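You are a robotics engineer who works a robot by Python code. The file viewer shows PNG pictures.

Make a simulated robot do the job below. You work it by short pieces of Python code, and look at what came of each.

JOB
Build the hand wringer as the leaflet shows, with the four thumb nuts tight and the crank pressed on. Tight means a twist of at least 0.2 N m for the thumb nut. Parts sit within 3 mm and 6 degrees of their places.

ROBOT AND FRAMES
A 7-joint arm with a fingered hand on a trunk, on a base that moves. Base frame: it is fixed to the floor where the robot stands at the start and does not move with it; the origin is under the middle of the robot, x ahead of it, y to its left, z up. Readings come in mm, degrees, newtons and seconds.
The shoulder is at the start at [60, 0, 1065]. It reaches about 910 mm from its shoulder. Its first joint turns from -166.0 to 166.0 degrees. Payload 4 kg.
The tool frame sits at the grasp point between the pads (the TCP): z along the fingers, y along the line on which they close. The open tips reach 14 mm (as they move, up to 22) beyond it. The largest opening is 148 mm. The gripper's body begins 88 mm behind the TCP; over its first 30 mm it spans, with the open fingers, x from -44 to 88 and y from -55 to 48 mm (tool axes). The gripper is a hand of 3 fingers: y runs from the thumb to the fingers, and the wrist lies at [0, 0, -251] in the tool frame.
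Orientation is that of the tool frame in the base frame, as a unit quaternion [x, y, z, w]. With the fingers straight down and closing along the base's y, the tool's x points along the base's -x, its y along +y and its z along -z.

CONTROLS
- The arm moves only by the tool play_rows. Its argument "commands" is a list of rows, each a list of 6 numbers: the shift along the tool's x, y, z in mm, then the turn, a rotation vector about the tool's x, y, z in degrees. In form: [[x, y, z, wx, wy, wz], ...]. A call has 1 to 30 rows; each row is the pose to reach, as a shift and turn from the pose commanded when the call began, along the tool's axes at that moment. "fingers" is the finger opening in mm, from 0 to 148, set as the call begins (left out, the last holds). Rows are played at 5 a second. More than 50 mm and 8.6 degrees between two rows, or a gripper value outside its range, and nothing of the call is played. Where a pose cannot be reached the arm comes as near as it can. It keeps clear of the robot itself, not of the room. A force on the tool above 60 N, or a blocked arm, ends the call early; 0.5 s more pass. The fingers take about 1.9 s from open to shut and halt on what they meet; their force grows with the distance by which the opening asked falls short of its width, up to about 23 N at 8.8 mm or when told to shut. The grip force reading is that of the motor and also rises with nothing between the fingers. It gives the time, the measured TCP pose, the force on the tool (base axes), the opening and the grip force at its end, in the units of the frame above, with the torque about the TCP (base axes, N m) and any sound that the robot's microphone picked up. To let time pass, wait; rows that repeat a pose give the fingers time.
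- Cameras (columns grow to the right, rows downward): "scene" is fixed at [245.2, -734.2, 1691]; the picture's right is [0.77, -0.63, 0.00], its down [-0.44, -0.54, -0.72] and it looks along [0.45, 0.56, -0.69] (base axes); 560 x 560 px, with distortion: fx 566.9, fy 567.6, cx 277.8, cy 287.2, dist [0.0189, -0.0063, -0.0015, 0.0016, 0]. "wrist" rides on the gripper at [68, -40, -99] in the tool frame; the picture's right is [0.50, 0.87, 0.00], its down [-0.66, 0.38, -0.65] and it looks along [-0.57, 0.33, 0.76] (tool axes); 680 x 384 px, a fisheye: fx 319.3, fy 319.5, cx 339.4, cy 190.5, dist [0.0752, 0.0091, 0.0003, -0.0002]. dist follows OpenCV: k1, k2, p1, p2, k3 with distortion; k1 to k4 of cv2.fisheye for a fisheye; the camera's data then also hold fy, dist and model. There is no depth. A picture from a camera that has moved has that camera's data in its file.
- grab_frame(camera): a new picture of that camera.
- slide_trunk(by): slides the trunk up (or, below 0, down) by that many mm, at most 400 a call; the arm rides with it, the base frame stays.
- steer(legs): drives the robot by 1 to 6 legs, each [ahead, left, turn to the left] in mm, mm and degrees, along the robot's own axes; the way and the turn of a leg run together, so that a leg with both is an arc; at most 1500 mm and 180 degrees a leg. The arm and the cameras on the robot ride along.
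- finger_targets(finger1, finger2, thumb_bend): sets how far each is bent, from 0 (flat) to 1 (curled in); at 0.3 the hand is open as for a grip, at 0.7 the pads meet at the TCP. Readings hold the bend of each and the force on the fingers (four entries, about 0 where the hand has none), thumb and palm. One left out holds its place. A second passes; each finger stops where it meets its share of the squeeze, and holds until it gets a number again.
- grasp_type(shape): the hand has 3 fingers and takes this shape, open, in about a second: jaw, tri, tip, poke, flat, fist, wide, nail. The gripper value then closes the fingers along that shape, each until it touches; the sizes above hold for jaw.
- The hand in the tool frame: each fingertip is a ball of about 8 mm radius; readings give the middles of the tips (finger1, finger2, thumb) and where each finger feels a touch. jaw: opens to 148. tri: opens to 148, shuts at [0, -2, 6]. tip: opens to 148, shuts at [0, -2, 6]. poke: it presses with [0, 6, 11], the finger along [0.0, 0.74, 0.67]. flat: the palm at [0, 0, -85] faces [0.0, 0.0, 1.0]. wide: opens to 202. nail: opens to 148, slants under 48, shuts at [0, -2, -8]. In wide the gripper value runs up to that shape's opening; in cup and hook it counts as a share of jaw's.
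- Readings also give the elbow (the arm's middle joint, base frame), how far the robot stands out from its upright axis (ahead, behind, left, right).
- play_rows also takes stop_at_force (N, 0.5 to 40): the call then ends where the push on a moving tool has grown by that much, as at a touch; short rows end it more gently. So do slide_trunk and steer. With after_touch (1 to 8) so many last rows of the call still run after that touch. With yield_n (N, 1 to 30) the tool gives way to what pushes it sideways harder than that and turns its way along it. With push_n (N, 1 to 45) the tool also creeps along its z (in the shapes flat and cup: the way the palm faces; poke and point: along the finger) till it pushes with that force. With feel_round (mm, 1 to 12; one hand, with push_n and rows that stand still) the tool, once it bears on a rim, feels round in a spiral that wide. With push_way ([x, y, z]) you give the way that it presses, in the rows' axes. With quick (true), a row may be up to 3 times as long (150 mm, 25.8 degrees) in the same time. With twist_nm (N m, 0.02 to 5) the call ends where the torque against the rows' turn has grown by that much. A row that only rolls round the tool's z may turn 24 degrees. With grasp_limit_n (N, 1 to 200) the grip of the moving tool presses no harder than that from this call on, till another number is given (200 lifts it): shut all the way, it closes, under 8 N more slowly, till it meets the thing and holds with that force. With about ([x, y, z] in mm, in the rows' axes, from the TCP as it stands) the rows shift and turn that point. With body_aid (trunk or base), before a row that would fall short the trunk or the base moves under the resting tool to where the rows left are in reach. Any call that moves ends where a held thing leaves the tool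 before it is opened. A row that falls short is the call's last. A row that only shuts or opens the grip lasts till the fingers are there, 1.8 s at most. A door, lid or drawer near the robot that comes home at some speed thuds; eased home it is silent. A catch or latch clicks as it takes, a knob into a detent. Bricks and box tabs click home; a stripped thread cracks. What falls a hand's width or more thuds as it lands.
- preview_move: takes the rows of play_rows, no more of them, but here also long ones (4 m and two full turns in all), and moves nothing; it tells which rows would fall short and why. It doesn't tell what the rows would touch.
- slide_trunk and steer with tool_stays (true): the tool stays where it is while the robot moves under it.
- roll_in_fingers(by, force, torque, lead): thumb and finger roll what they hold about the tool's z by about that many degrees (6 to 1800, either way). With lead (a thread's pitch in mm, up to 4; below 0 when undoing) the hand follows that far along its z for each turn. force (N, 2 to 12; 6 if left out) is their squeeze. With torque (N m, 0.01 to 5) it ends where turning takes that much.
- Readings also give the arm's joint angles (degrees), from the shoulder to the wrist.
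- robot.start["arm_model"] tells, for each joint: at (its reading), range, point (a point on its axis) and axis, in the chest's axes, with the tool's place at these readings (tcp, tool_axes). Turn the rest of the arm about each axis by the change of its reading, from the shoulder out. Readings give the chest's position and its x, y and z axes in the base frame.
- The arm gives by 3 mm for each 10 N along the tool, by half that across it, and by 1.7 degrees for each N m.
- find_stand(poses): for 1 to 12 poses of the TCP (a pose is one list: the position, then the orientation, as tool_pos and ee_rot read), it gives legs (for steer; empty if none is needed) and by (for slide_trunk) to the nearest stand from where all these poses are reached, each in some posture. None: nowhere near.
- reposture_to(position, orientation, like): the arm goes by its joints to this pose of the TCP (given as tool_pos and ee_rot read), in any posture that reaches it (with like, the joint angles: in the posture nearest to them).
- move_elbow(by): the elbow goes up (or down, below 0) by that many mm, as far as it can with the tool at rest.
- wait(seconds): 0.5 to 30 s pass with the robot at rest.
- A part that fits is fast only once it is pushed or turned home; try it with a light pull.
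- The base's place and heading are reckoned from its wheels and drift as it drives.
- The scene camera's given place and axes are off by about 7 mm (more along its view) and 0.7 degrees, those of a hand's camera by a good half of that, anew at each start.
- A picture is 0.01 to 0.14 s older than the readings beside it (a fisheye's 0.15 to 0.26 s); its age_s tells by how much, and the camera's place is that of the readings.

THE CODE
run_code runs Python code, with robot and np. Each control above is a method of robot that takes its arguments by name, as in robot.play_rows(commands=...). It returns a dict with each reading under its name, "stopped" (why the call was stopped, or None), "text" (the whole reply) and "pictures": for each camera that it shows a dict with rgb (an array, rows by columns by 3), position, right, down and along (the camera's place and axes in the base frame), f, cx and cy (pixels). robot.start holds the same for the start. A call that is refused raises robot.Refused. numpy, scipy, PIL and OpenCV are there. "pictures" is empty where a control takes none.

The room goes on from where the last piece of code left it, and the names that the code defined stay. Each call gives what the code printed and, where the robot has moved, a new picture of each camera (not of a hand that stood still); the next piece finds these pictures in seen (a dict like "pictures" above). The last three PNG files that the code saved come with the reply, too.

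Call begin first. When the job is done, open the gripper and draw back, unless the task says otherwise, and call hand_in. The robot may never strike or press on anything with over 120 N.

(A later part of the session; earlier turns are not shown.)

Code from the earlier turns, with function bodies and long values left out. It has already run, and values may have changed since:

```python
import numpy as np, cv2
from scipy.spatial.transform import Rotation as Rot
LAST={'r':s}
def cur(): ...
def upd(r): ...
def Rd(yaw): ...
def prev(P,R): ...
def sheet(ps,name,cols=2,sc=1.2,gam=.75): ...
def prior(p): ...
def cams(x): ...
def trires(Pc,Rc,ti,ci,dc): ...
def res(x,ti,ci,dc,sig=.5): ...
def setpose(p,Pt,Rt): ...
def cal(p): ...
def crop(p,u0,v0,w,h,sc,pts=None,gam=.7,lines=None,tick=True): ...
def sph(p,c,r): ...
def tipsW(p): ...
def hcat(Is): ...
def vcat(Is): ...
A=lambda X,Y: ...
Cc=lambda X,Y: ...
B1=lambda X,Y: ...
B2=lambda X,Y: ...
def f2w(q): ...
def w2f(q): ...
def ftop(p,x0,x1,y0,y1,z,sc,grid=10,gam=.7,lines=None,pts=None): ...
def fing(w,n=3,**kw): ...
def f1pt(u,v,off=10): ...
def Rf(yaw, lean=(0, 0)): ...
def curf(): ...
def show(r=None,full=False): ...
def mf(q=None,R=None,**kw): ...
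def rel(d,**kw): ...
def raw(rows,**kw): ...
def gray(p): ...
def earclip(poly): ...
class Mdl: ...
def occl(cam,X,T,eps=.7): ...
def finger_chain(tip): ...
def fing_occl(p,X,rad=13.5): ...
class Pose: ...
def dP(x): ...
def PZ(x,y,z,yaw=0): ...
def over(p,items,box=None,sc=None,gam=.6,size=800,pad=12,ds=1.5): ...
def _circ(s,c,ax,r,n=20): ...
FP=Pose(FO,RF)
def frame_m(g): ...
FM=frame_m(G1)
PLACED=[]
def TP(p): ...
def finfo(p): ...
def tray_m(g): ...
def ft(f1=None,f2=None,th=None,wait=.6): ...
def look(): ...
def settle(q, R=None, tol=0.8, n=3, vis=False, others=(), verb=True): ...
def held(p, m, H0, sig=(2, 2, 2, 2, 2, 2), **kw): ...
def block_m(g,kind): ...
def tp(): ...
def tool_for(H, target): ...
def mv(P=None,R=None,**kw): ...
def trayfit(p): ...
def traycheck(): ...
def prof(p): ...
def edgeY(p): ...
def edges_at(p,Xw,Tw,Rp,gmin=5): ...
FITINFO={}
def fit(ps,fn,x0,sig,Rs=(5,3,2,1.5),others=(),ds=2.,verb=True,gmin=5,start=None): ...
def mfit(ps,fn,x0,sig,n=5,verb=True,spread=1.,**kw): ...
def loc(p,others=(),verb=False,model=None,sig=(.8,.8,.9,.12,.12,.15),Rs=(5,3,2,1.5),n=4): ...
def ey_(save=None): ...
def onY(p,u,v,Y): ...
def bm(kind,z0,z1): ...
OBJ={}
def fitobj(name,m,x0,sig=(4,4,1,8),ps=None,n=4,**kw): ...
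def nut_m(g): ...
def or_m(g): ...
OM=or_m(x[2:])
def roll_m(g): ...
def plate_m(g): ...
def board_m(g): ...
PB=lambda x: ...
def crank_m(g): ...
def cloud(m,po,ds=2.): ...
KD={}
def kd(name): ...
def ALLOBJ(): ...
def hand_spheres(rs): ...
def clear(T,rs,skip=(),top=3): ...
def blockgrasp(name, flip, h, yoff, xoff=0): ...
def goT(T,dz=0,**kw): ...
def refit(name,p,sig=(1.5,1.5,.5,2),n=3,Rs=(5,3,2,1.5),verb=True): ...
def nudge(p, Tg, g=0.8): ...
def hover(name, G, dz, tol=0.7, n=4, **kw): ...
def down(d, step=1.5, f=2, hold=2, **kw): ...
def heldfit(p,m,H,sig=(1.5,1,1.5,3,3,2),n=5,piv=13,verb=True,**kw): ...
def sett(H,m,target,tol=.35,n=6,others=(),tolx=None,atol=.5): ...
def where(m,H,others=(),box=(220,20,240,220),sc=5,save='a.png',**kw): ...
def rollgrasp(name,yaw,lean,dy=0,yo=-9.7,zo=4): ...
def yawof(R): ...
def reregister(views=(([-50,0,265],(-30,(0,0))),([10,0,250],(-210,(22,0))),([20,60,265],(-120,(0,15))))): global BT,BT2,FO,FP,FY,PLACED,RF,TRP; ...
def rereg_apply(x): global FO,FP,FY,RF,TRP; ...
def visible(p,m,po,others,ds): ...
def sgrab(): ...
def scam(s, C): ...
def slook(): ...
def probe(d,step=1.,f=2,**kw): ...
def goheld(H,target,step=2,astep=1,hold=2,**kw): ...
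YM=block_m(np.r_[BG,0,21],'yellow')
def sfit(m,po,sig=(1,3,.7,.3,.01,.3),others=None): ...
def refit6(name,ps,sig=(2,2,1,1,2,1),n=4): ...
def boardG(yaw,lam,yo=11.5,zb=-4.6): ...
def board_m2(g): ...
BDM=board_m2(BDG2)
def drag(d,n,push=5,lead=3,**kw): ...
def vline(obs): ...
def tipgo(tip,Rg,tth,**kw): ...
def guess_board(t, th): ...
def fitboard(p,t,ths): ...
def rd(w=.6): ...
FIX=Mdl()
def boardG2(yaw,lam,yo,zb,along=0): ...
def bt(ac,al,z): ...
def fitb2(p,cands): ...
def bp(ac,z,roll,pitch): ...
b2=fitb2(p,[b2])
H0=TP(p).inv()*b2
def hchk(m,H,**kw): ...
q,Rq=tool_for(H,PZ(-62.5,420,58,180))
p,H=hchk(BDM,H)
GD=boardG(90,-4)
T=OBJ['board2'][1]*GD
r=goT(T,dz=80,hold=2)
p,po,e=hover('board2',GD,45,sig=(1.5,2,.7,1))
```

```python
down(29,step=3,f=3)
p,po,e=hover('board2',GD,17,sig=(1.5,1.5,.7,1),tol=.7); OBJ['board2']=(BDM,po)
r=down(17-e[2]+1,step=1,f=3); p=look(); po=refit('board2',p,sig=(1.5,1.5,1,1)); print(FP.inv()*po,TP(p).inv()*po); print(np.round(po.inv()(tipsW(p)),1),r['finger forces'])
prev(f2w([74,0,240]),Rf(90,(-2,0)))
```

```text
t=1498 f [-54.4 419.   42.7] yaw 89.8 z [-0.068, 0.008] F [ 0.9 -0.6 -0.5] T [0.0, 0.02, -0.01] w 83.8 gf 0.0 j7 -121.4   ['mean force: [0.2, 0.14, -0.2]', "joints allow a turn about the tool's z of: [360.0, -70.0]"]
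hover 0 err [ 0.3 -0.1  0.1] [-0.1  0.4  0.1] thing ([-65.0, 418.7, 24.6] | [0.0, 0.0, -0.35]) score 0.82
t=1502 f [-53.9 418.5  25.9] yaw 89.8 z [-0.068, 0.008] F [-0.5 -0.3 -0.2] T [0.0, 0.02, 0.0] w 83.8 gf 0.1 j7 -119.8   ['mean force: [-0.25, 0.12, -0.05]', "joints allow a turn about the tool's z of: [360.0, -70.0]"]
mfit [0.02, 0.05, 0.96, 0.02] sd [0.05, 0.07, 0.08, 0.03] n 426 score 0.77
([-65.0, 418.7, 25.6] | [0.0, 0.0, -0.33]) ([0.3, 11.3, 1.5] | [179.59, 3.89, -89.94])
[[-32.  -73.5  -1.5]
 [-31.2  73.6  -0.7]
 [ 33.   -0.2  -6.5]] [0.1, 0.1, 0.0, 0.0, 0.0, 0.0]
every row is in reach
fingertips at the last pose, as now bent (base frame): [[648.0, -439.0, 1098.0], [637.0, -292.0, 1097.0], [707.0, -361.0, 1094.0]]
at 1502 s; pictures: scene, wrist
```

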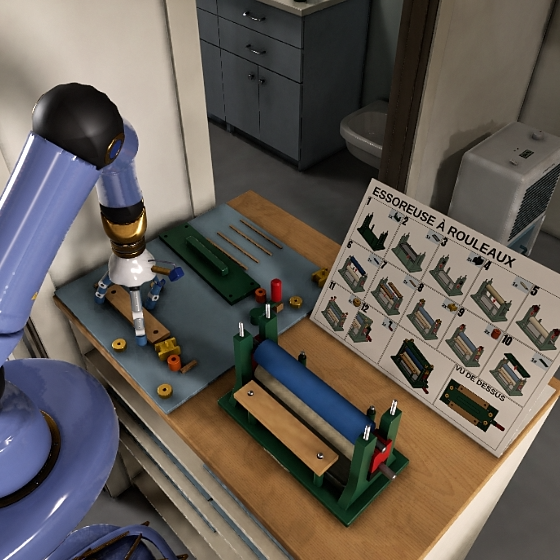

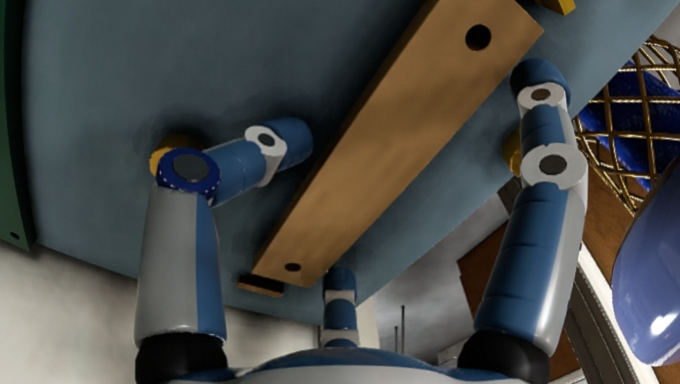

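```python
Tg=po*boardG(90,-2.3,11.8,-5.6); nudge(p,Tg,1.0)
for i in range(3):
    p=look(); po=refit('board2',p,sig=(1.5,1.5,1,1),verb=False); tt=po.inv()(tipsW(p)); print(np.round(tt,1).tolist(),LAST['r']['finger forces'])
    if tt[:2,2].max()<-2.4 or max(LAST['r']['finger forces'])>.5: break
    probe([0,0,-1.2],step=.4,f=2.5)
H0=TP(p).inv()*po
ft(.305,.305,.645)
ft(.31,.31,.70)
r=down(-25,step=2,f=None)
p,H=hchk(BDM,Pose(H0.P+[0,3,0],H0.R))
r=upd(robot.wait(seconds=2)); p,H=hchk(BDM,H)
over(p,[(BDM,TP(p)*H)],box=(200,0,400,320),sc=3).save('a.png')
```

```text
[[-30.8, -73.9, -2.8], [-29.8, 73.2, -3.1], [34.4, -0.7, -6.5]] [0.0, 0.1, 0.0, 0.0, 0.1, 0.0]
tips [[71.1, 40.9, 6.0], [-70.4, 41.1, 5.8], [-0.1, -18.8, 6.4]] ff [0.0, 0.0, 0.1, 0.0, 0.1, 0.1] None 
tips [[70.3, 40.8, 5.8], [-69.6, 39.8, 5.7], [0.3, -9.7, 5.9]] ff [7.3, 7.2, 0.0, 0.1, 14.0, 0.0] [[69.4, 34.4, 1.5], [-70.3, 35.3, 1.7], [0.2, -5.0, 7.5]] 
t=1510 f [-51.  418.2  49.3] yaw 89.7 z [-0.04, -0.001] F [-0.  -0.1 -0.1] T [-0.01, 0.02, 0.0] w 71.2 gf 14.5 j7 -120.2   ['mean force: [-0.21, 0.19, -0.38]', 'touch: [[69.1, 34.9, 1.7], [-70.4, 34.3, 2.1], [-0.7, -6.5, 7.5]]', "joints allow a turn about the tool's z of: [360.0, -80.0]"]
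held ([0.1, 14.6, 0.6] | [-179.95, 2.1, -89.55]) score 0.82 [[-25.8, -70.4, -4.2], [-25.9, 69.5, -4.2], [25.3, 0.1, -7.8]] [7.1, 7.0, 0.0, 0.0, 14.1, 0.0]
held ([0.1, 14.6, 0.6] | [-179.92, 2.11, -89.53]) score 0.81 [[-25.8, -70.4, -4.1], [-25.9, 69.5, -4.2], [25.3, 0.1, -7.8]] [7.1, 6.8, 0.0, 0.0, 14.0, 0.0]
at 1512 s; pictures: scene, wrist, a.png
```

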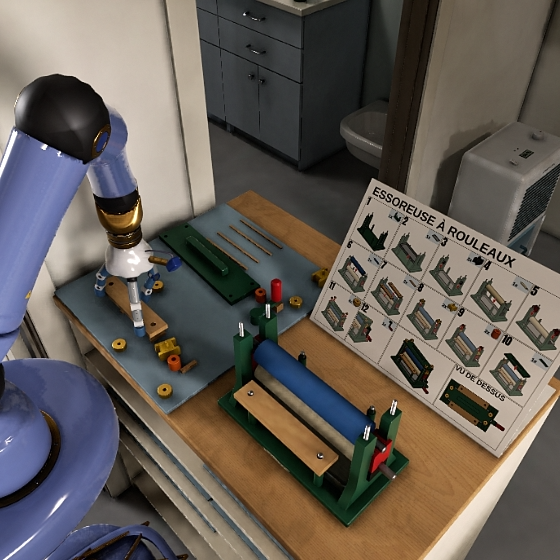

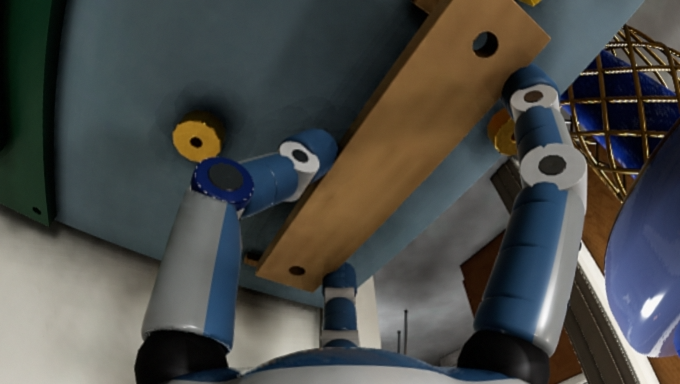

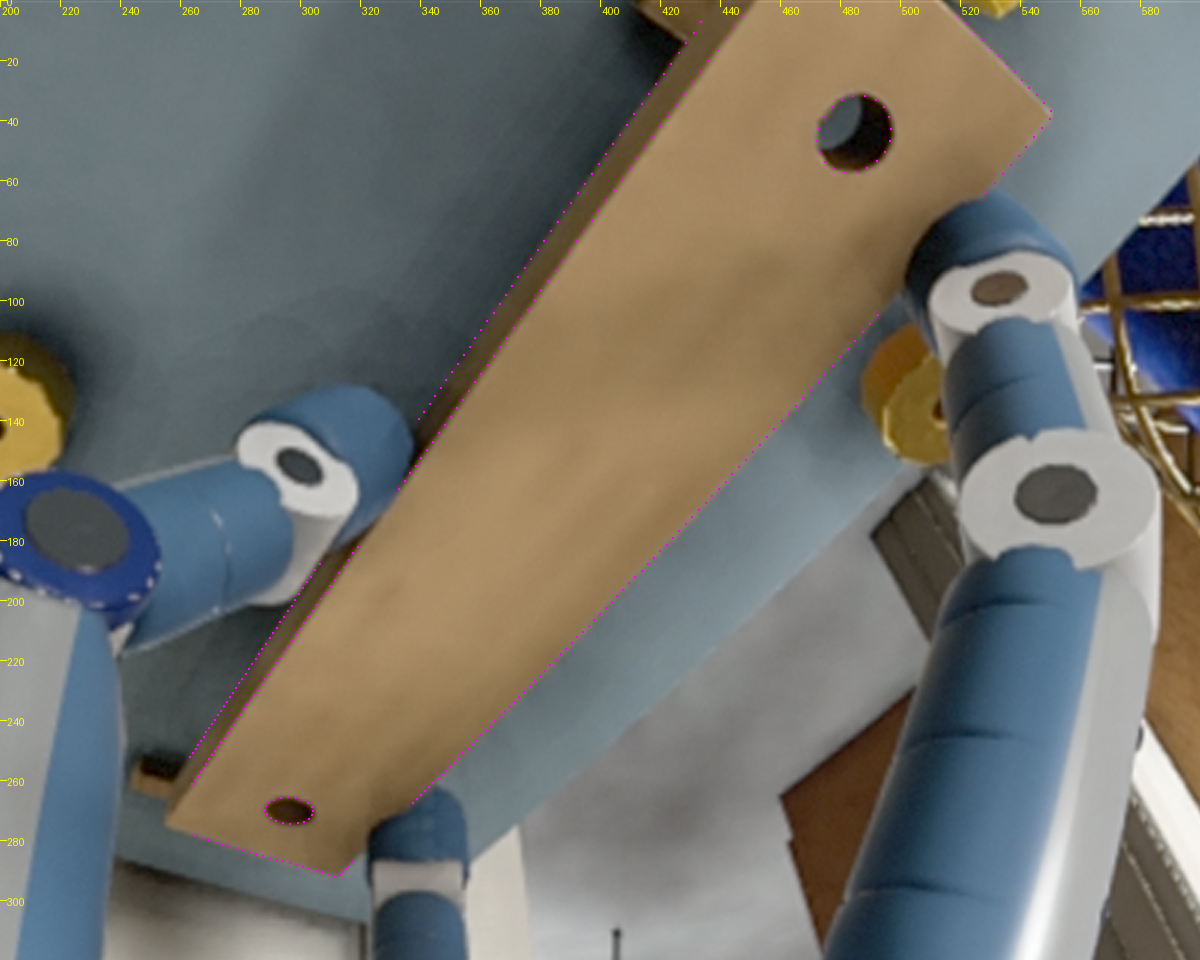

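```python
del OBJ['board2']; KD.clear()
r=mf([-30,400,240],step=20,quiet=True); assert not r['stopped']
q,Rq=tool_for(H,PZ(66,0,240)); r=mf(q,Rq,step=25); print(r['elbow'],r['joint angles']); assert not r['stopped']
goheld(H,PZ(64,0,165),step=10,hold=3)
p,H=hchk(BDM,H); p=where(BDM,H,save=None)
goheld(H,PZ(63,0,122),step=3,hold=3,stop_at_force=3); show(); print(LAST['r']['elbow'])
goheld(H,PZ(59,0,112),step=1,hold=2,stop_at_force=3); show(); print(LAST['r']['finger forces'])
p,H=hchk(BDM,H)
p=sett(H,BDM,PZ(58,0,110),tol=.5,atol=.3,n=5); print(np.round(p['sd'],2),FP.inv()*TP(look())*H,LAST['r']['finger forces'],LAST['r'].get('touch'))
over(p,[(BDM,TP(p)*H),(FM,FP)],box=(200,0,400,320),sc=3,gam=.5).save('a.png')
```

```text
t=1519 f [ 77.9   1.7 240.9] yaw 90.1 z [-0.034, -0.007] F [-0.4  0.9  0. ] T [0.04, 0.02, 0.01] w 70.6 gf 13.5 j7 -172.7   ['touch: [[69.0, 34.8, 3.4], [-69.7, 33.5, 1.9], [0.6, -5.7, 7.3]]', "joints allow a turn about the tool's z of: [360.0, 0.0]"]
[375.9, -394.0, 1334.1] [61.0, 54.7, 78.8, 76.0, -53.3, 91.2, -172.7]
held ([-0.1, 14.5, 0.4] | [179.98, 1.32, -89.48]) score 0.87 [[-24.7, -69.4, -5.2], [-26.1, 69.3, -4.7], [24.6, 0.4, -6.2]] [6.9, 6.9, 0.0, 0.0, 13.7, 0.1]
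held at ([66.8, 0.2, 163.5] | [-0.17, 0.71, 0.0]) [0.1, 0.3, -0.6, -0.1, -0.2, -0.0]
t=1525 f [ 74.7   0.1 122. ] yaw 90.6 z [-0.025, 0.001] F [-0.5 -0.1 -1. ] T [0.0, -0.01, 0.03] w 70.6 gf 13.5 j7 -167.7   ['mean force: [0.23, 0.23, -0.47]', 'touch: [[68.9, 35.4, 3.0], [-69.7, 34.4, 1.3], [0.1, -5.6, 7.2]]', "joints allow a turn about the tool's z of: [360.0, -10.0]"]
[378.6, -424.9, 1286.6]
t=1528 f [ 74.2  -1.3 111.6] yaw 90.6 z [-0.018, 0.005] F [-0.   0.8  0.3] T [0.05, 0.0, -0.03] w 70.6 gf 13.6 j7 -167.4   ['mean force: [0.27, -0.02, -0.8]', 'touch: [[70.3, 34.6, 2.5], [-70.2, 34.4, 1.2], [0.6, -5.8, 7.3]]', "joints allow a turn about the tool's z of: [360.0, -10.0]"]
[6.8, 6.9, 0.0, 0.1, 13.6, 0.1]
held ([0.2, 14.2, -0.0] | [179.89, 2.0, -89.5]) score 0.89 [[-25.1, -69.1, -5.4], [-26.4, 69.6, -4.7], [24.3, 0.7, -6.9]] [6.8, 6.9, 0.0, 0.1, 13.6, 0.1]
sett 5 ([57.8, -0.2, 110.0] | [-0.23, 0.04, -0.43]) [-1.2, 0.9, -1.2, -0.1, -0.1, 0.1]
[0.1 0.2 0.5 0.1 0.1 0.1] ([59.0, -1.1, 111.2] | [-0.18, 0.15, -0.51]) [6.8, 6.7, 0.0, 0.1, 13.7, 0.0] [[69.0, 34.6, 2.5], [-70.2, 33.7, 1.5], [0.6, -6.8, 7.3]]
at 1533 s; pictures: scene, wrist, a.png
```

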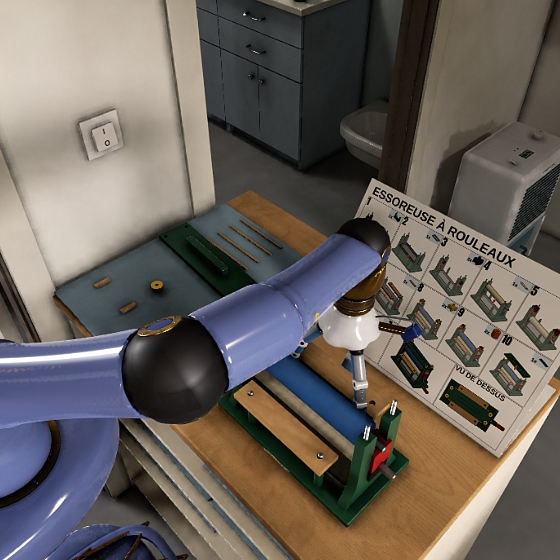

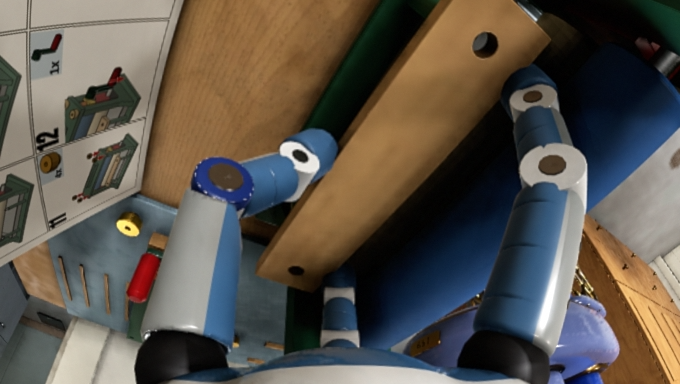

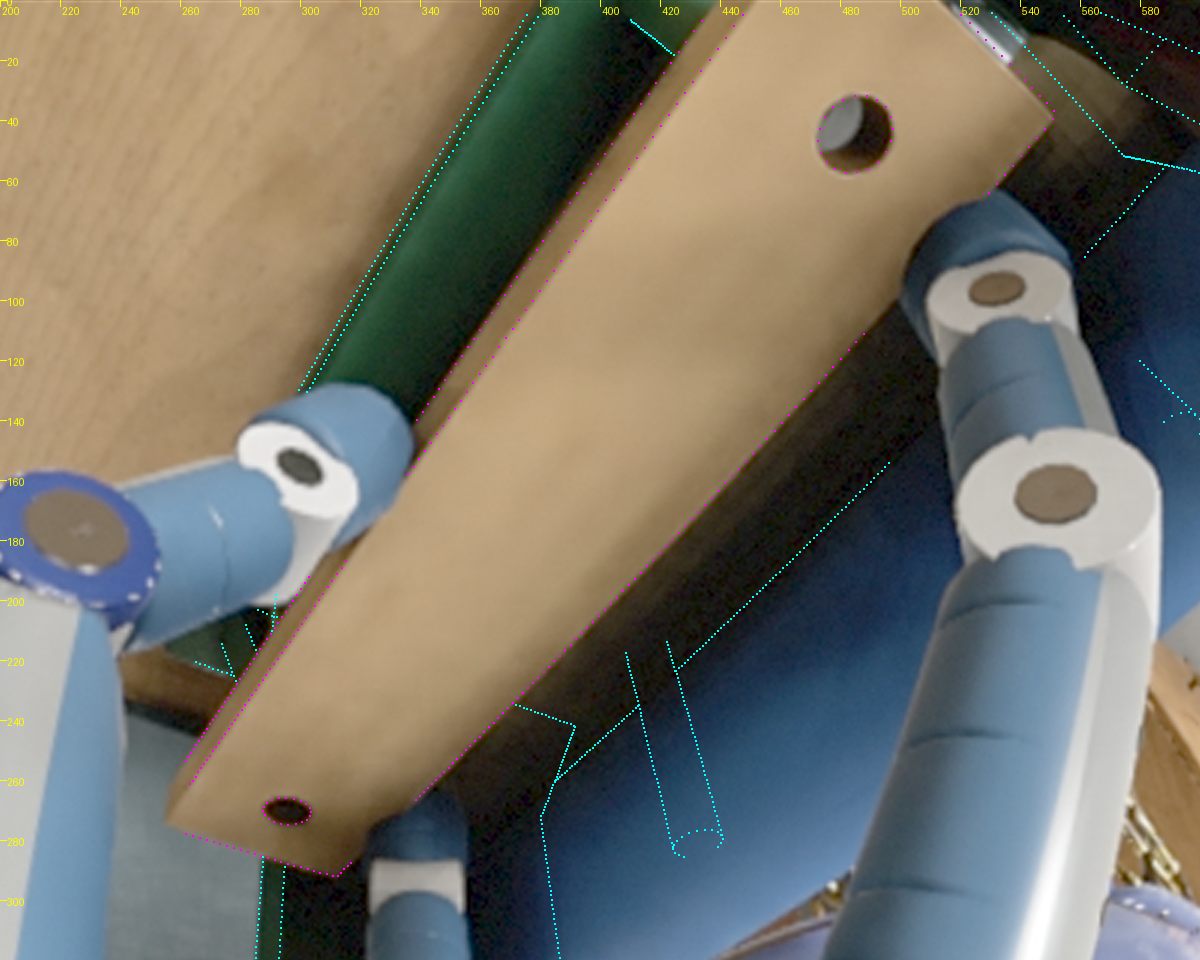

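```python
p=sett(H,BDM,PZ(58,0,109.5),tol=.5,atol=.3,n=3)
r=down(18,step=.7,f=3); print(r['finger forces'],r.get('touch'))
p,H2=hchk(BDM,H)
p=where(BDM,H2,box=(200,0,400,320),sc=3)
```

```text
sett 2 ([57.8, -0.1, 109.4] | [-0.2, 0.03, -0.01]) [0.1, 0.1, -1.5, -0.1, -0.2, 0.0]
t=1540 f [72.1 -0.3 96.7] yaw 90.6 z [-0.038, -0.0] F [ 0.5 -0.5  1. ] T [0.04, 0.0, 0.01] w 70.9 gf 14.4 j7 -167.1 | stop: stopped in row 24: the force on the tool changed by as much as was asked; the commanded pose now lies on the row's line, as far along as the tool got ['touch: [[69.3, 34.3, 2.2], [-69.8, 34.3, 1.7], [0.2, -6.0, 6.1]]', "joints allow a turn about the tool's z of: [360.0, -10.0]", "stopped in row 24: the force on the tool changed by as much as was asked; the commanded pose now lies on the row's line, as far along as the tool got"]
[7.3, 7.4, 0.0, 0.0, 14.8, 0.0] [[69.3, 34.3, 2.2], [-69.8, 34.3, 1.7], [0.2, -6.0, 6.1]]
held ([1.2, 14.0, -0.5] | [-179.99, 2.25, -89.47]) score 0.85 [[-25.3, -68.2, -5.6], [-26.6, 70.5, -5.2], [24.0, 1.6, -7.4]] [7.3, 7.4, 0.0, 0.0, 14.8, 0.0]
held at ([58.3, -1.1, 95.9] | [-0.08, -0.14, 0.11]) [-0.1, 0.3, -2.0, -0.1, -0.1, 0.1]
at 1540 s; pictures: scene, wrist, a.png
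```

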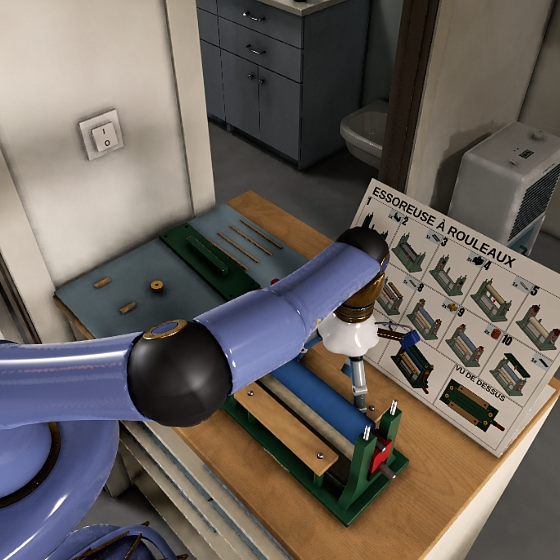

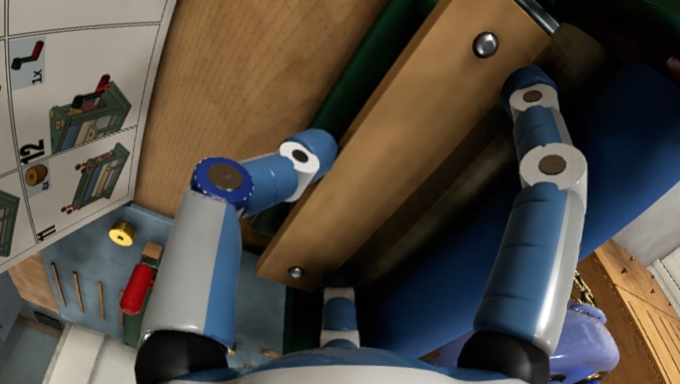

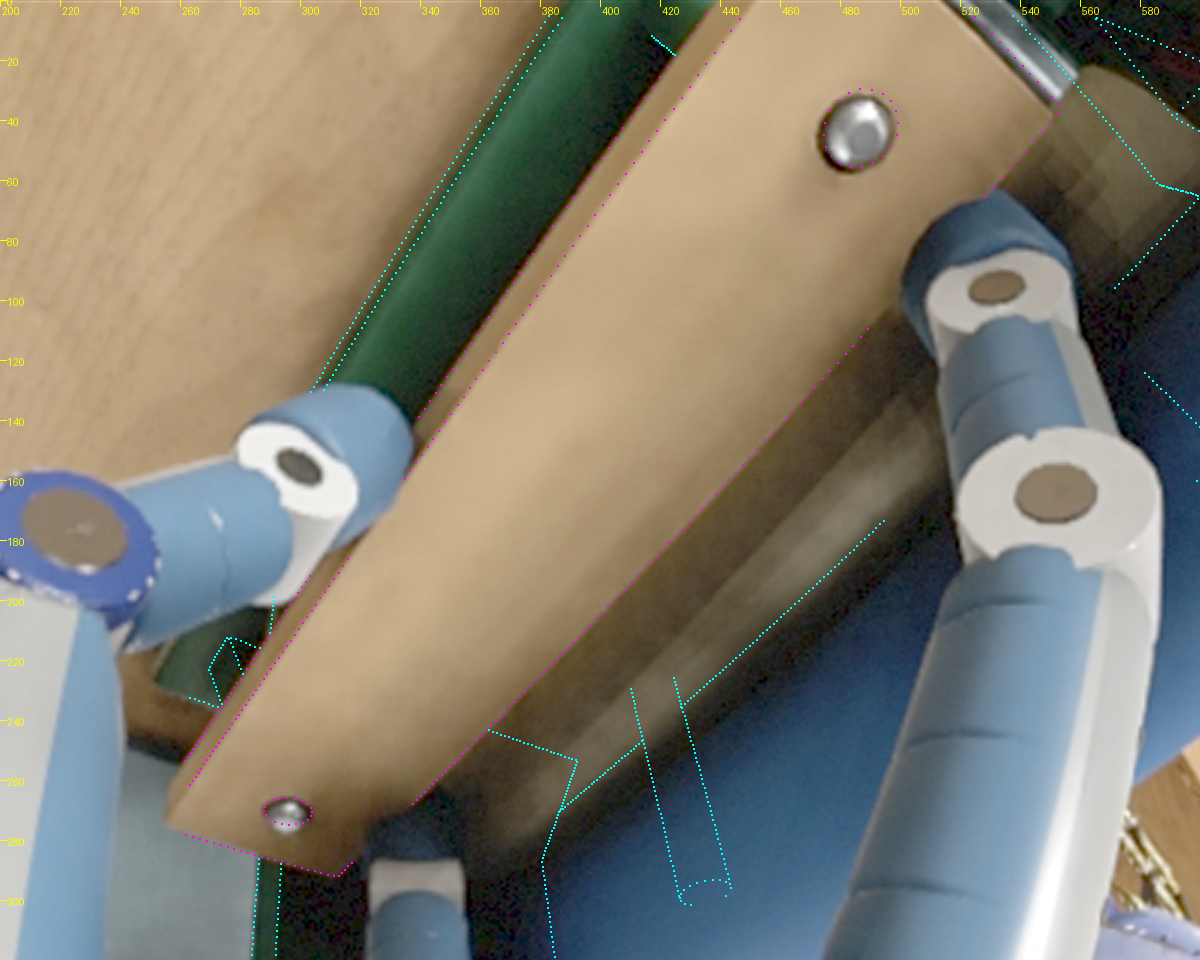

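```python
ft(None,None,.58); ft(.27,.27,None,wait=.5)
r=probe([0,0,17],step=1,f=4); print(r['finger forces'],r.get('touch'))
if r['stopped'] and 'held' in str(r['stopped']): r=probe([0,0,113-curf()[2]],step=1,f=4)
probe([10,0,4],f=4); mf([85,0,260],step=15,quiet=True)
PLACED.append((BDM,FP*PZ(58,0,95)))
ft(.61,.61,.535,wait=0)
ps=[]
for q,yw,ln in (([0,-20,290],0,(0,0)),([0,60,280],-120,(0,10)),([10,0,280],-200,(10,0))):
    mf(q,Rf(yw,ln),hold=3,quiet=True); ps.append(loc(look())); print(finfo(ps[-1]))
def chk(i,ps,sig=(1.5,1.5,1.5,.5,1.5,.5),n=3):
    m,po=PLACED[i]; x=mfit(ps,lambda x:(m,po*dP(x)),np.zeros(6),sig,n=n,others=[(FM,FP)]+[a for j,a in enumerate(PLACED) if j!=i%len(PLACED)],ds=1.5,verb=False); print(i,FP.inv()*po*dP(x),'score %.2f'%FITINFO['score'],FITINFO.get('n')); return po*dP(x)
chk(-1,ps); chk(-2,ps); chk(-3,ps,sig=(1.5,2,1.5,.5,.01,.5))
sheet(ps,'a.png')
```

```text
tips [[69.4, 39.8, 7.0], [-68.8, 39.2, 5.4], [0.2, -32.0, 5.7]] ff [1.4, 0.3, 0.0, 0.0, 0.0, 0.0] [[69.2, 33.3, 2.8], None, None] 
tips [[74.1, 42.3, 3.9], [-74.4, 43.0, 3.9], [0.0, -29.7, 5.1]] ff [0.0, 0.0, 0.0, 0.0, 0.1, 0.1] None 
t=1547 f [ 71.7  -0.4 112.1] yaw 90.5 z [-0.038, -0.0] F [-0.5  0.2  0.5] T [0.0, -0.01, -0.02] w 88.6 gf 0.0 j7 -167.7   ["joints allow a turn about the tool's z of: [360.0, -10.0]"]
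[0.0, 0.1, 0.0, 0.1, 0.0, 0.0] None
t=1550 f [ 81.5   1.  117.9] yaw 90.6 z [-0.038, -0.0] F [0.7 0.1 0.2] T [-0.02, 0.0, 0.04] w 88.6 gf 0.1 j7 -168.4   ["joints allow a turn about the tool's z of: [360.0, -10.0]"]
tips [[29.8, 16.8, 9.8], [-29.6, 17.3, 10.0], [0.1, -38.6, 6.6]] ff [0.0, 0.0, 0.0, 0.0, 0.1, 0.1] None 
[-0.07, -18.26, 290.06] rot [0.12, -0.08, -0.05] corr [1.1, -0.3, -0.5, -0.2, -0.0, -0.1]
[1.32, 60.74, 280.12] rot [-5.14, 8.52, -120.19] corr [0.3, 0.8, 0.2, 0.0, 0.0, -0.1]
[11.05, 0.89, 280.26] rot [-3.76, 9.22, 159.71] corr [-0.4, 0.9, -0.3, -0.1, 0.2, -0.1]
-1 ([58.7, 0.4, 95.4] | [-0.43, 0.56, -0.03]) score 0.60 1068
-2 ([-58.8, 0.8, 95.5] | [-0.68, 0.92, 0.09]) score 0.66 899
-3 ([-0.5, 0.5, 125.4] | [-0.41, -0.0, -0.04]) score 0.71 884
at 1564 s; pictures: scene, wrist, a.png
```

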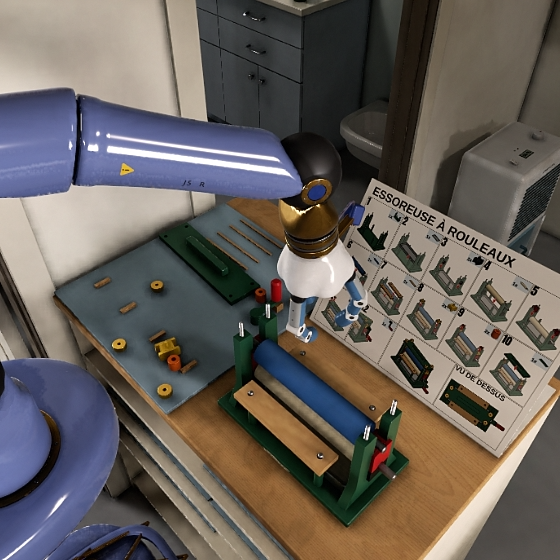

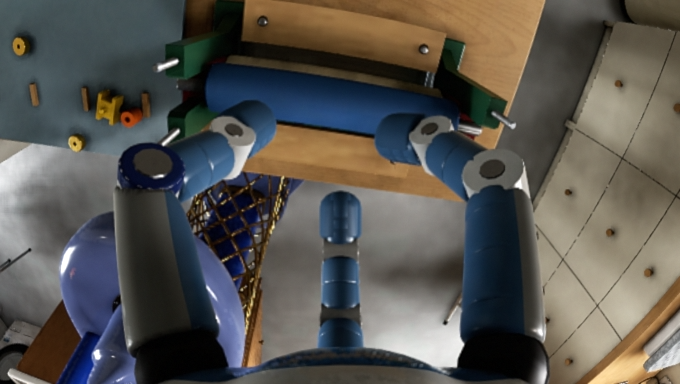

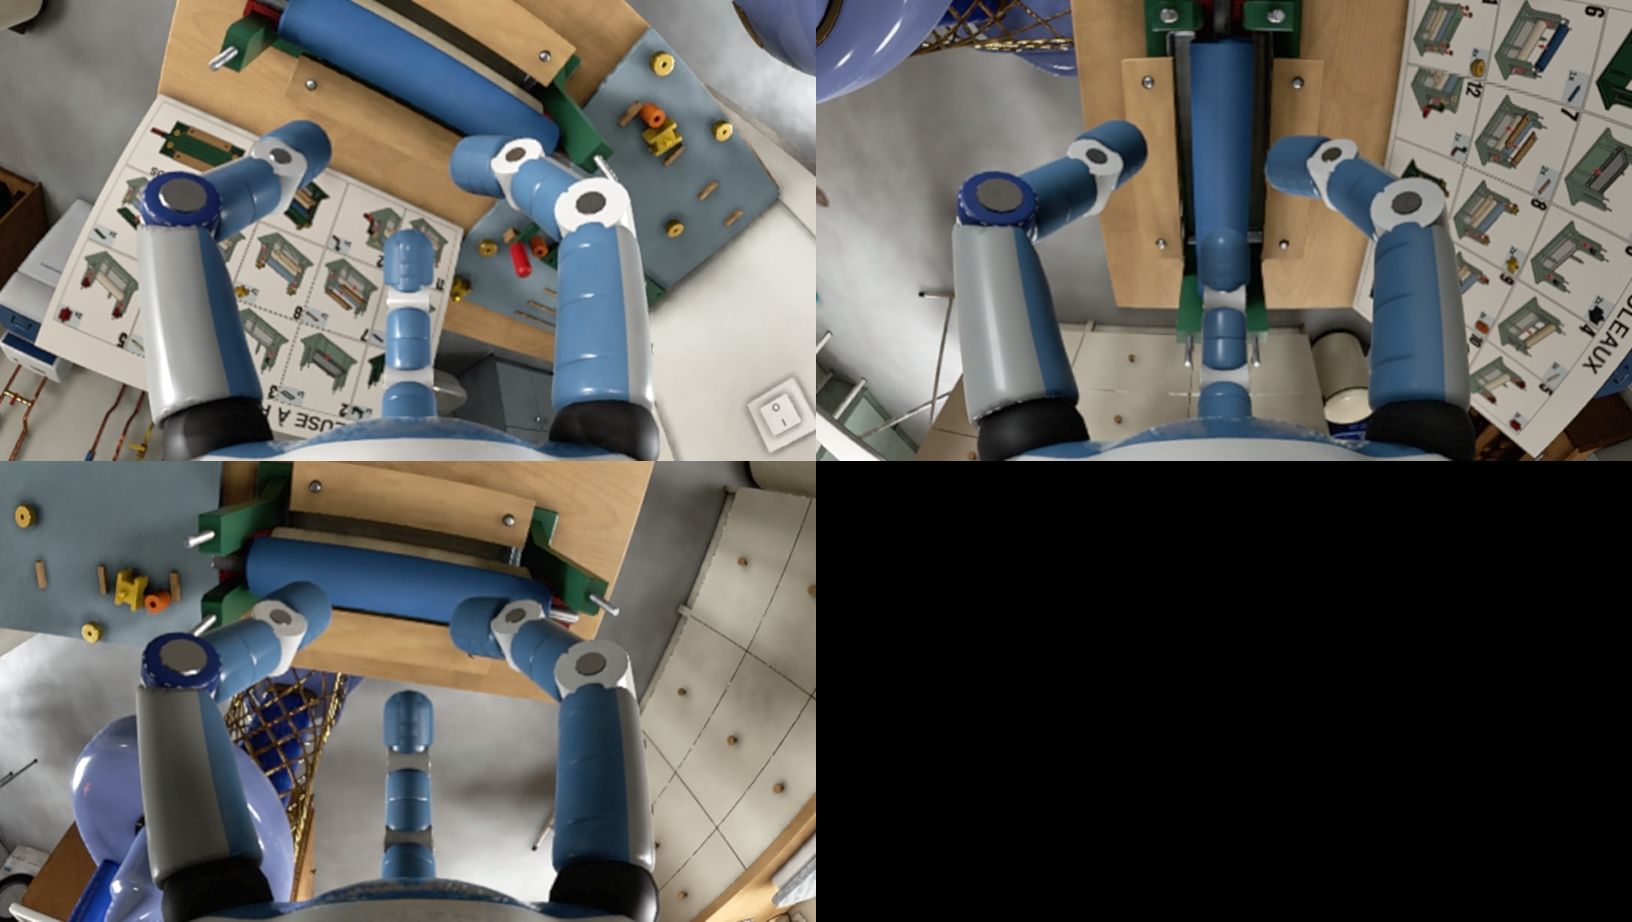

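```python
KD.clear()
for name in ('yel1','yel2'):
    for flip in (0,1):
        for yo in (-13.2,-10):
            T=blockgrasp(name,flip,13,yo); rt=39 if yo==-13.2 else 36; rf=25 if yo==-13.2 else 30
            print(name,flip,yo,'yaw',round(yawof(T.R)),clear(T,(rf,rf,rt),skip=(name,)))
G=Pose([0,13.2,13+6],Rd(0))
mf([-60,280,250],Rf(-150),quiet=True)
r=mf([-72,300,120],Rf(-100),hold=3); p=look()
for k in ('yel1','or1','nut2','nut1'):
    po=refit(k,p,sig=(2,2,.5,2 if k=='yel1' else .01)); print(k,FP.inv()*po)
over(p,[OBJ['yel1'],OBJ['or1']],size=900,pad=50).save('a.png')
```

```text
yel1 0 -13.2 yaw -16 [(-8.2, 'or1', 'f3.2'), (2.9, 'fix', 'f1.2'), (27.0, 'nut1', 'f1.2')]
yel1 0 -10 yaw -16 [(-8.4, 'or1', 'f3.2'), (4.7, 'fix', 'f1.2'), (24.6, 'nut1', 'f1.2')]
yel1 1 -13.2 yaw -196 [(5.1, 'or1', 'f2.2'), (6.9, 'fix', 'f3.2'), (37.3, 'nut2', 'f2.2')]
yel1 1 -10 yaw -196 [(6.6, 'fix', 'f3.2'), (9.3, 'or1', 'f2.2'), (38.2, 'nut2', 'f2.2')]
yel2 0 -13.2 yaw -8 [(13.6, 'leaf', 'body'), (49.1, 'crank', 'cam'), (60.8, 'nut4', 'f1.2')]
yel2 0 -10 yaw -8 [(10.4, 'leaf', 'body'), (50.0, 'crank', 'cam'), (57.6, 'nut4', 'f1.2')]
yel2 1 -13.2 yaw -188 [(-12.8, 'leaf', 'body'), (37.1, 'nut4', 'f2.2'), (66.4, 'crank', 'f2.0')]
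yel2 1 -10 yaw -188 [(-9.6, 'leaf', 'body'), (33.6, 'nut4', 'f2.2'), (63.1, 'crank', 'f2.0')]
t=1568 f [-72.4 300.8 117.9] yaw -99.8 z [-0.003, 0.0] F [ 0.4  0.5 -0.6] T [-0.01, -0.01, -0.01] w 41.4 gf 0.0 j7 50.1   ['mean force: [0.04, -0.21, -0.59]', "joints allow a turn about the tool's z of: [140.0, -260.0]"]
mfit [-0.1, -0.13, 0.24, -0.53] sd [0.1, 0.13, 0.36, 0.19] n 239 score 0.74
yel1 ([-70.6, 299.4, 8.8] | [0.0, 0.0, -16.37])
mfit [0.53, -0.6, -0.15, 0.0] sd [0.09, 0.29, 0.46, 0.01] n 112 score 0.76
or1 ([-81.0, 262.5, 7.3] | [0.0, 0.0, 0.0])
fit: nothing visible
fit: nothing visible
fit: nothing visible
mfit [0.0, 0.0, 0.0, 0.0] sd [2.0, 2.0, 0.5, 0.01] n 112 score 0.00
nut2 ([-130.4, 223.4, 8.0] | [0.0, 0.0, -0.0])
fit: nothing visible
fit: nothing visible
fit: nothing visible
mfit [0.0, 0.0, 0.0, 0.0] sd [2.0, 2.0, 0.5, 0.01] n 112 score 0.00
nut1 ([-130.6, 370.2, 7.9] | [0.0, 0.0, 0.0])
at 1568 s; pictures: scene, wrist, a.png
```

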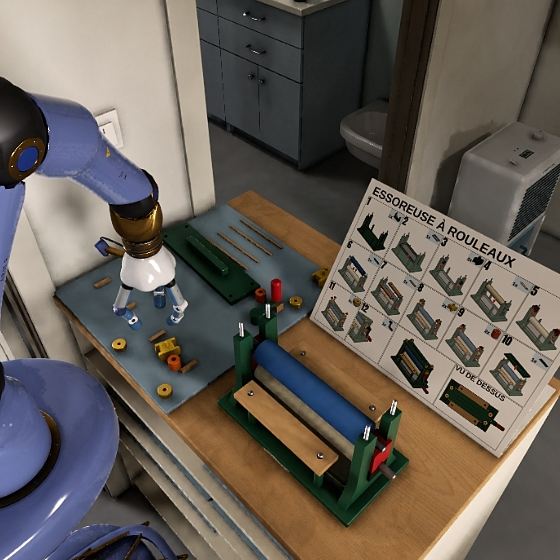

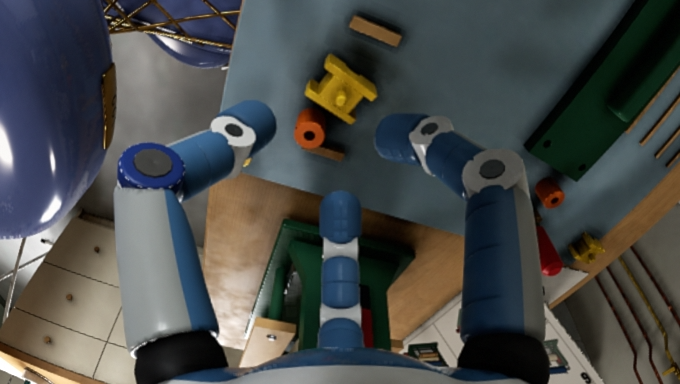

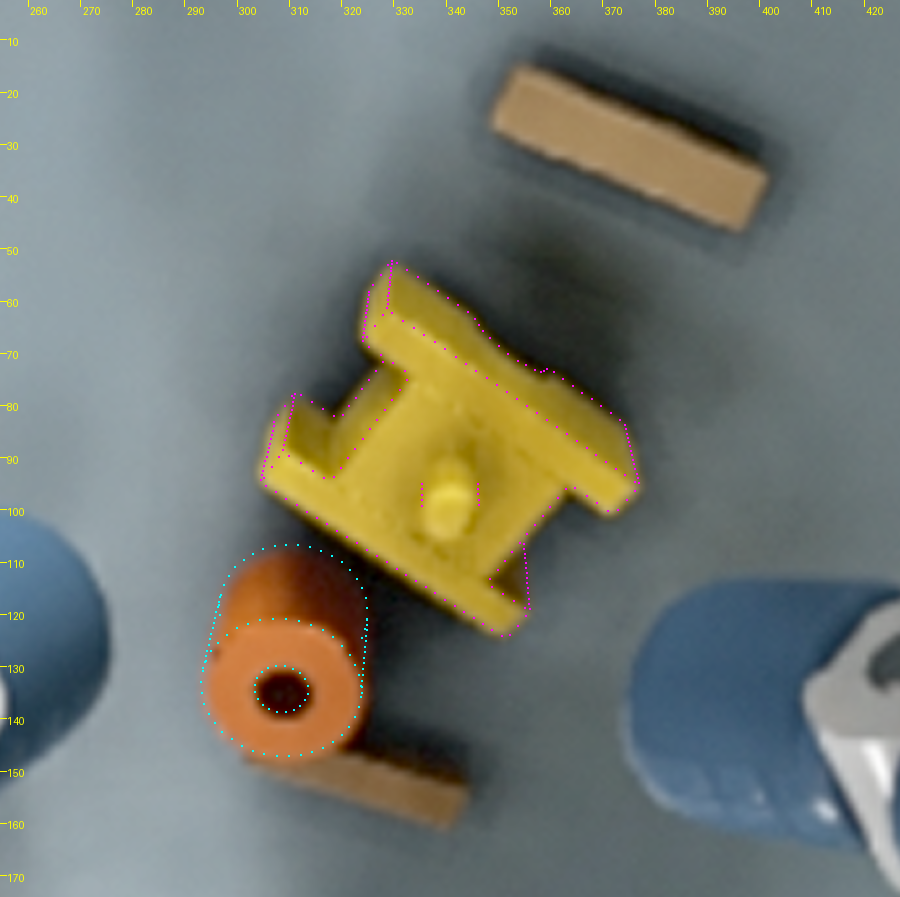

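```python
OBJ['yel1']=(YM,refit('yel1',p)*PZ(0,0,0,180)); OBJ['or1']=(OM,refit('or1',p,sig=(2,2,.5,.01))); KD.clear()
G=Pose([0,13.2,12.5+6],Rd(0)); T=OBJ['yel1'][1]*G; print(yawof(T.R))
goT(T,dz=60,hold=2)
p,po,e=hover('yel1',G,40,sig=(2,2,.5,2)); OBJ['yel1']=(YM,po)
down(20,step=2,f=3)
p,po,e=hover('yel1',G,20,tol=.6); OBJ['yel1']=(YM,po)
r=down(20-e[2],step=1.5,f=2.5)
p=look(); po=refit('yel1',p); H0=TP(p).inv()*po; print('block in tool',H0,r['finger forces'])
over(p,[(YM,po),OBJ['or1']],box=(220,20,240,220),sc=4).save('a.png')
```

```text
mfit [-0.1, -0.13, 0.24, -0.53] sd [0.1, 0.13, 0.36, 0.19] n 239 score 0.74
mfit [0.53, -0.6, -0.15, 0.0] sd [0.09, 0.29, 0.46, 0.01] n 112 score 0.76
-196.36561200033987
t=1571 f [-72.8 287.8  87.2] yaw 163.2 z [0.004, 0.001] F [ 1.2 -0.2 -0.5] T [0.0, -0.01, -0.04] w 41.4 gf 0.1 j7 133.8   ['mean force: [0.57, 0.12, -0.05]', "joints allow a turn about the tool's z of: [120.0, -350.0]"]
hover 2 err [ 0.3  0.2 -0.8] [ 0.  -0.   0.1] thing ([-68.7, 298.7, 8.7] | [0.0, 0.0, 163.19]) score 0.64
t=1579 f [-74.  286.   46.7] yaw 163.3 z [0.0, -0.0] F [0.2 0.1 0.8] T [0.0, 0.01, 0.0] w 41.4 gf 0.0 j7 141.4   ['mean force: [0.3, 0.02, -0.4]', "joints allow a turn about the tool's z of: [120.0, -350.0]"]
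hover 2 err [0.1 0.1 0. ] [ 0.  -0.   0.3] thing ([-68.4, 299.7, 8.1] | [0.0, 0.0, 163.53]) score 0.61
t=1585 f [-73.  285.   26.8] yaw 163.9 z [0.0, -0.0] F [-1.1 -0.1 -0.9] T [0.0, 0.02, -0.04] w 41.4 gf 0.1 j7 143.6   ['mean force: [0.26, 0.18, 0.0]', "joints allow a turn about the tool's z of: [120.0, -350.0]"]
mfit [0.38, 1.42, -0.43, 0.1] sd [0.19, 0.07, 0.23, 0.14] n 221 score 0.55
block in tool ([-0.4, -13.6, 19.1] | [179.93, 0.01, -179.78]) [0.1, 0.0, 0.1, 0.1, 0.1, 0.0]
at 1585 s; pictures: scene, wrist, a.png
```

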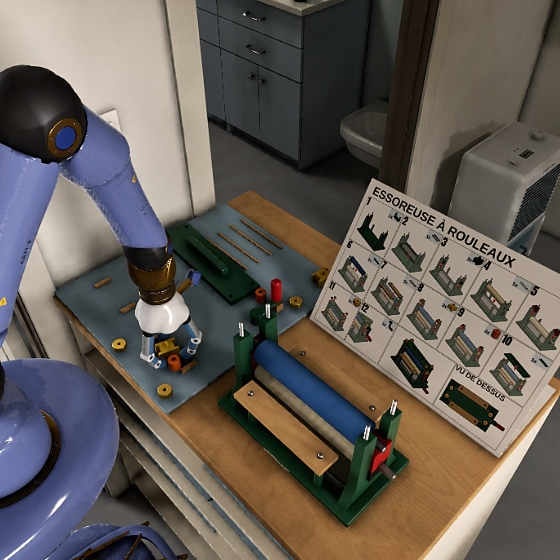

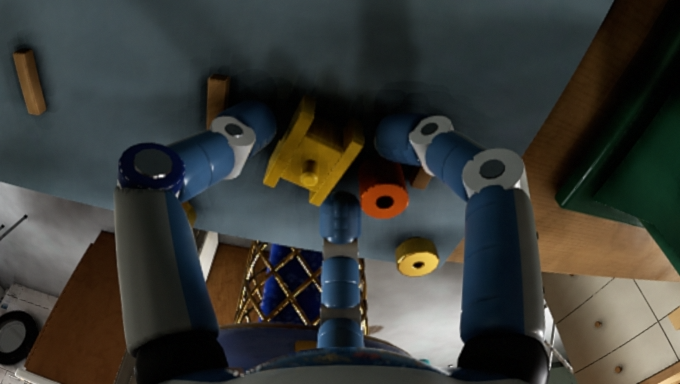

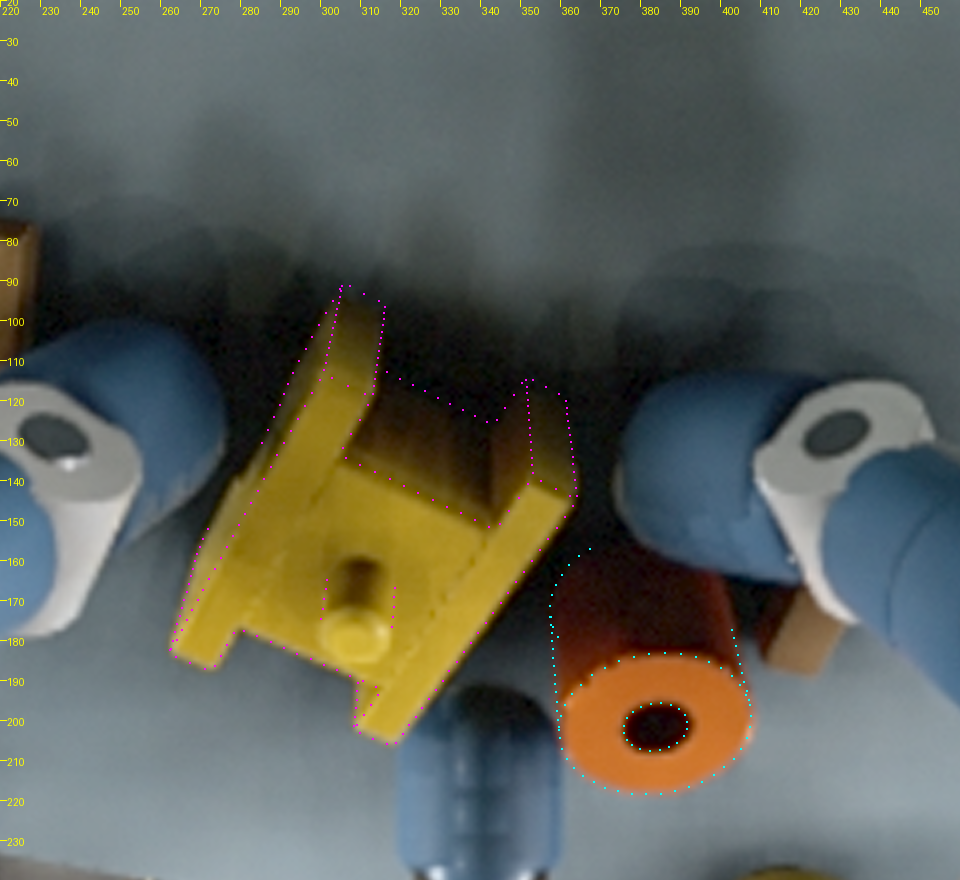

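```python
ft(.655,.655,.65)
r=down(-45,step=3,f=None)
p=look(); Hs=Pose([0,-6.5,H0.P[2]],H0.R)
H=heldfit(p,YM,Hs,sig=(1.5,2,1.5,3,3,2),piv=13,n=8); print(H, LAST['r']['finger forces'],LAST['r']['fingertips'])
Hb=heldfit(p,YM,Hs,sig=(1.5,2,1.5,.1,.1,2),piv=13,n=4); print(Hb)
print(FP.inv()*refit('or1',p,sig=(2,2,.5,.01)))
over(p,[(YM,TP(p)*H)],box=(250,60,160,170),sc=6).save('a.png')
```

```text
tips [[16.0, 13.1, 7.1], [-16.1, 13.7, 7.7], [-0.3, -25.4, 7.4]] ff [11.1, 11.1, 0.0, 0.1, 22.4, 0.0] [[15.4, 7.8, 6.9], [-16.1, 8.7, 6.9], [0.4, -20.2, 8.6]] 
t=1590 f [-72.8 285.1  70.9] yaw 163.9 z [0.0, -0.0] F [0.3 0.1 0.4] T [-0.01, 0.0, -0.04] w 26.0 gf 22.3 j7 136.2   ['mean force: [0.15, 0.2, 0.26]', 'touch: [[15.6, 7.8, 7.3], [-16.5, 7.6, 6.7], [-0.1, -19.7, 8.1]]', "joints allow a turn about the tool's z of: [120.0, -350.0]"]
mfit [2.0, 0.58, -1.1, 1.17, -1.25, -0.37] sd [0.18, 0.1, 0.31, 0.28, 0.33, 0.15] n 220 score 0.61
([-2.3, -5.7, 20.2] | [-178.89, 1.25, -179.4]) [11.0, 11.1, 0.0, 0.0, 22.4, 0.0] [[16.0, 13.1, 7.1], [-16.1, 13.7, 7.7], [-0.3, -25.4, 7.4]]
mfit [1.89, 0.64, -1.34, 0.04, -0.04, -0.3] sd [0.19, 0.1, 0.32, 0.1, 0.1, 0.14] n 217 score 0.57
([-1.9, -5.9, 20.5] | [179.97, 0.05, -179.48])
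mfit [0.03, 0.12, 0.08, 0.0] sd [0.29, 0.16, 0.49, 0.01] n 50 score 0.45
([-81.0, 262.6, 7.3] | [0.0, 0.0, 0.0])
at 1590 s; pictures: scene, wrist, a.png
```

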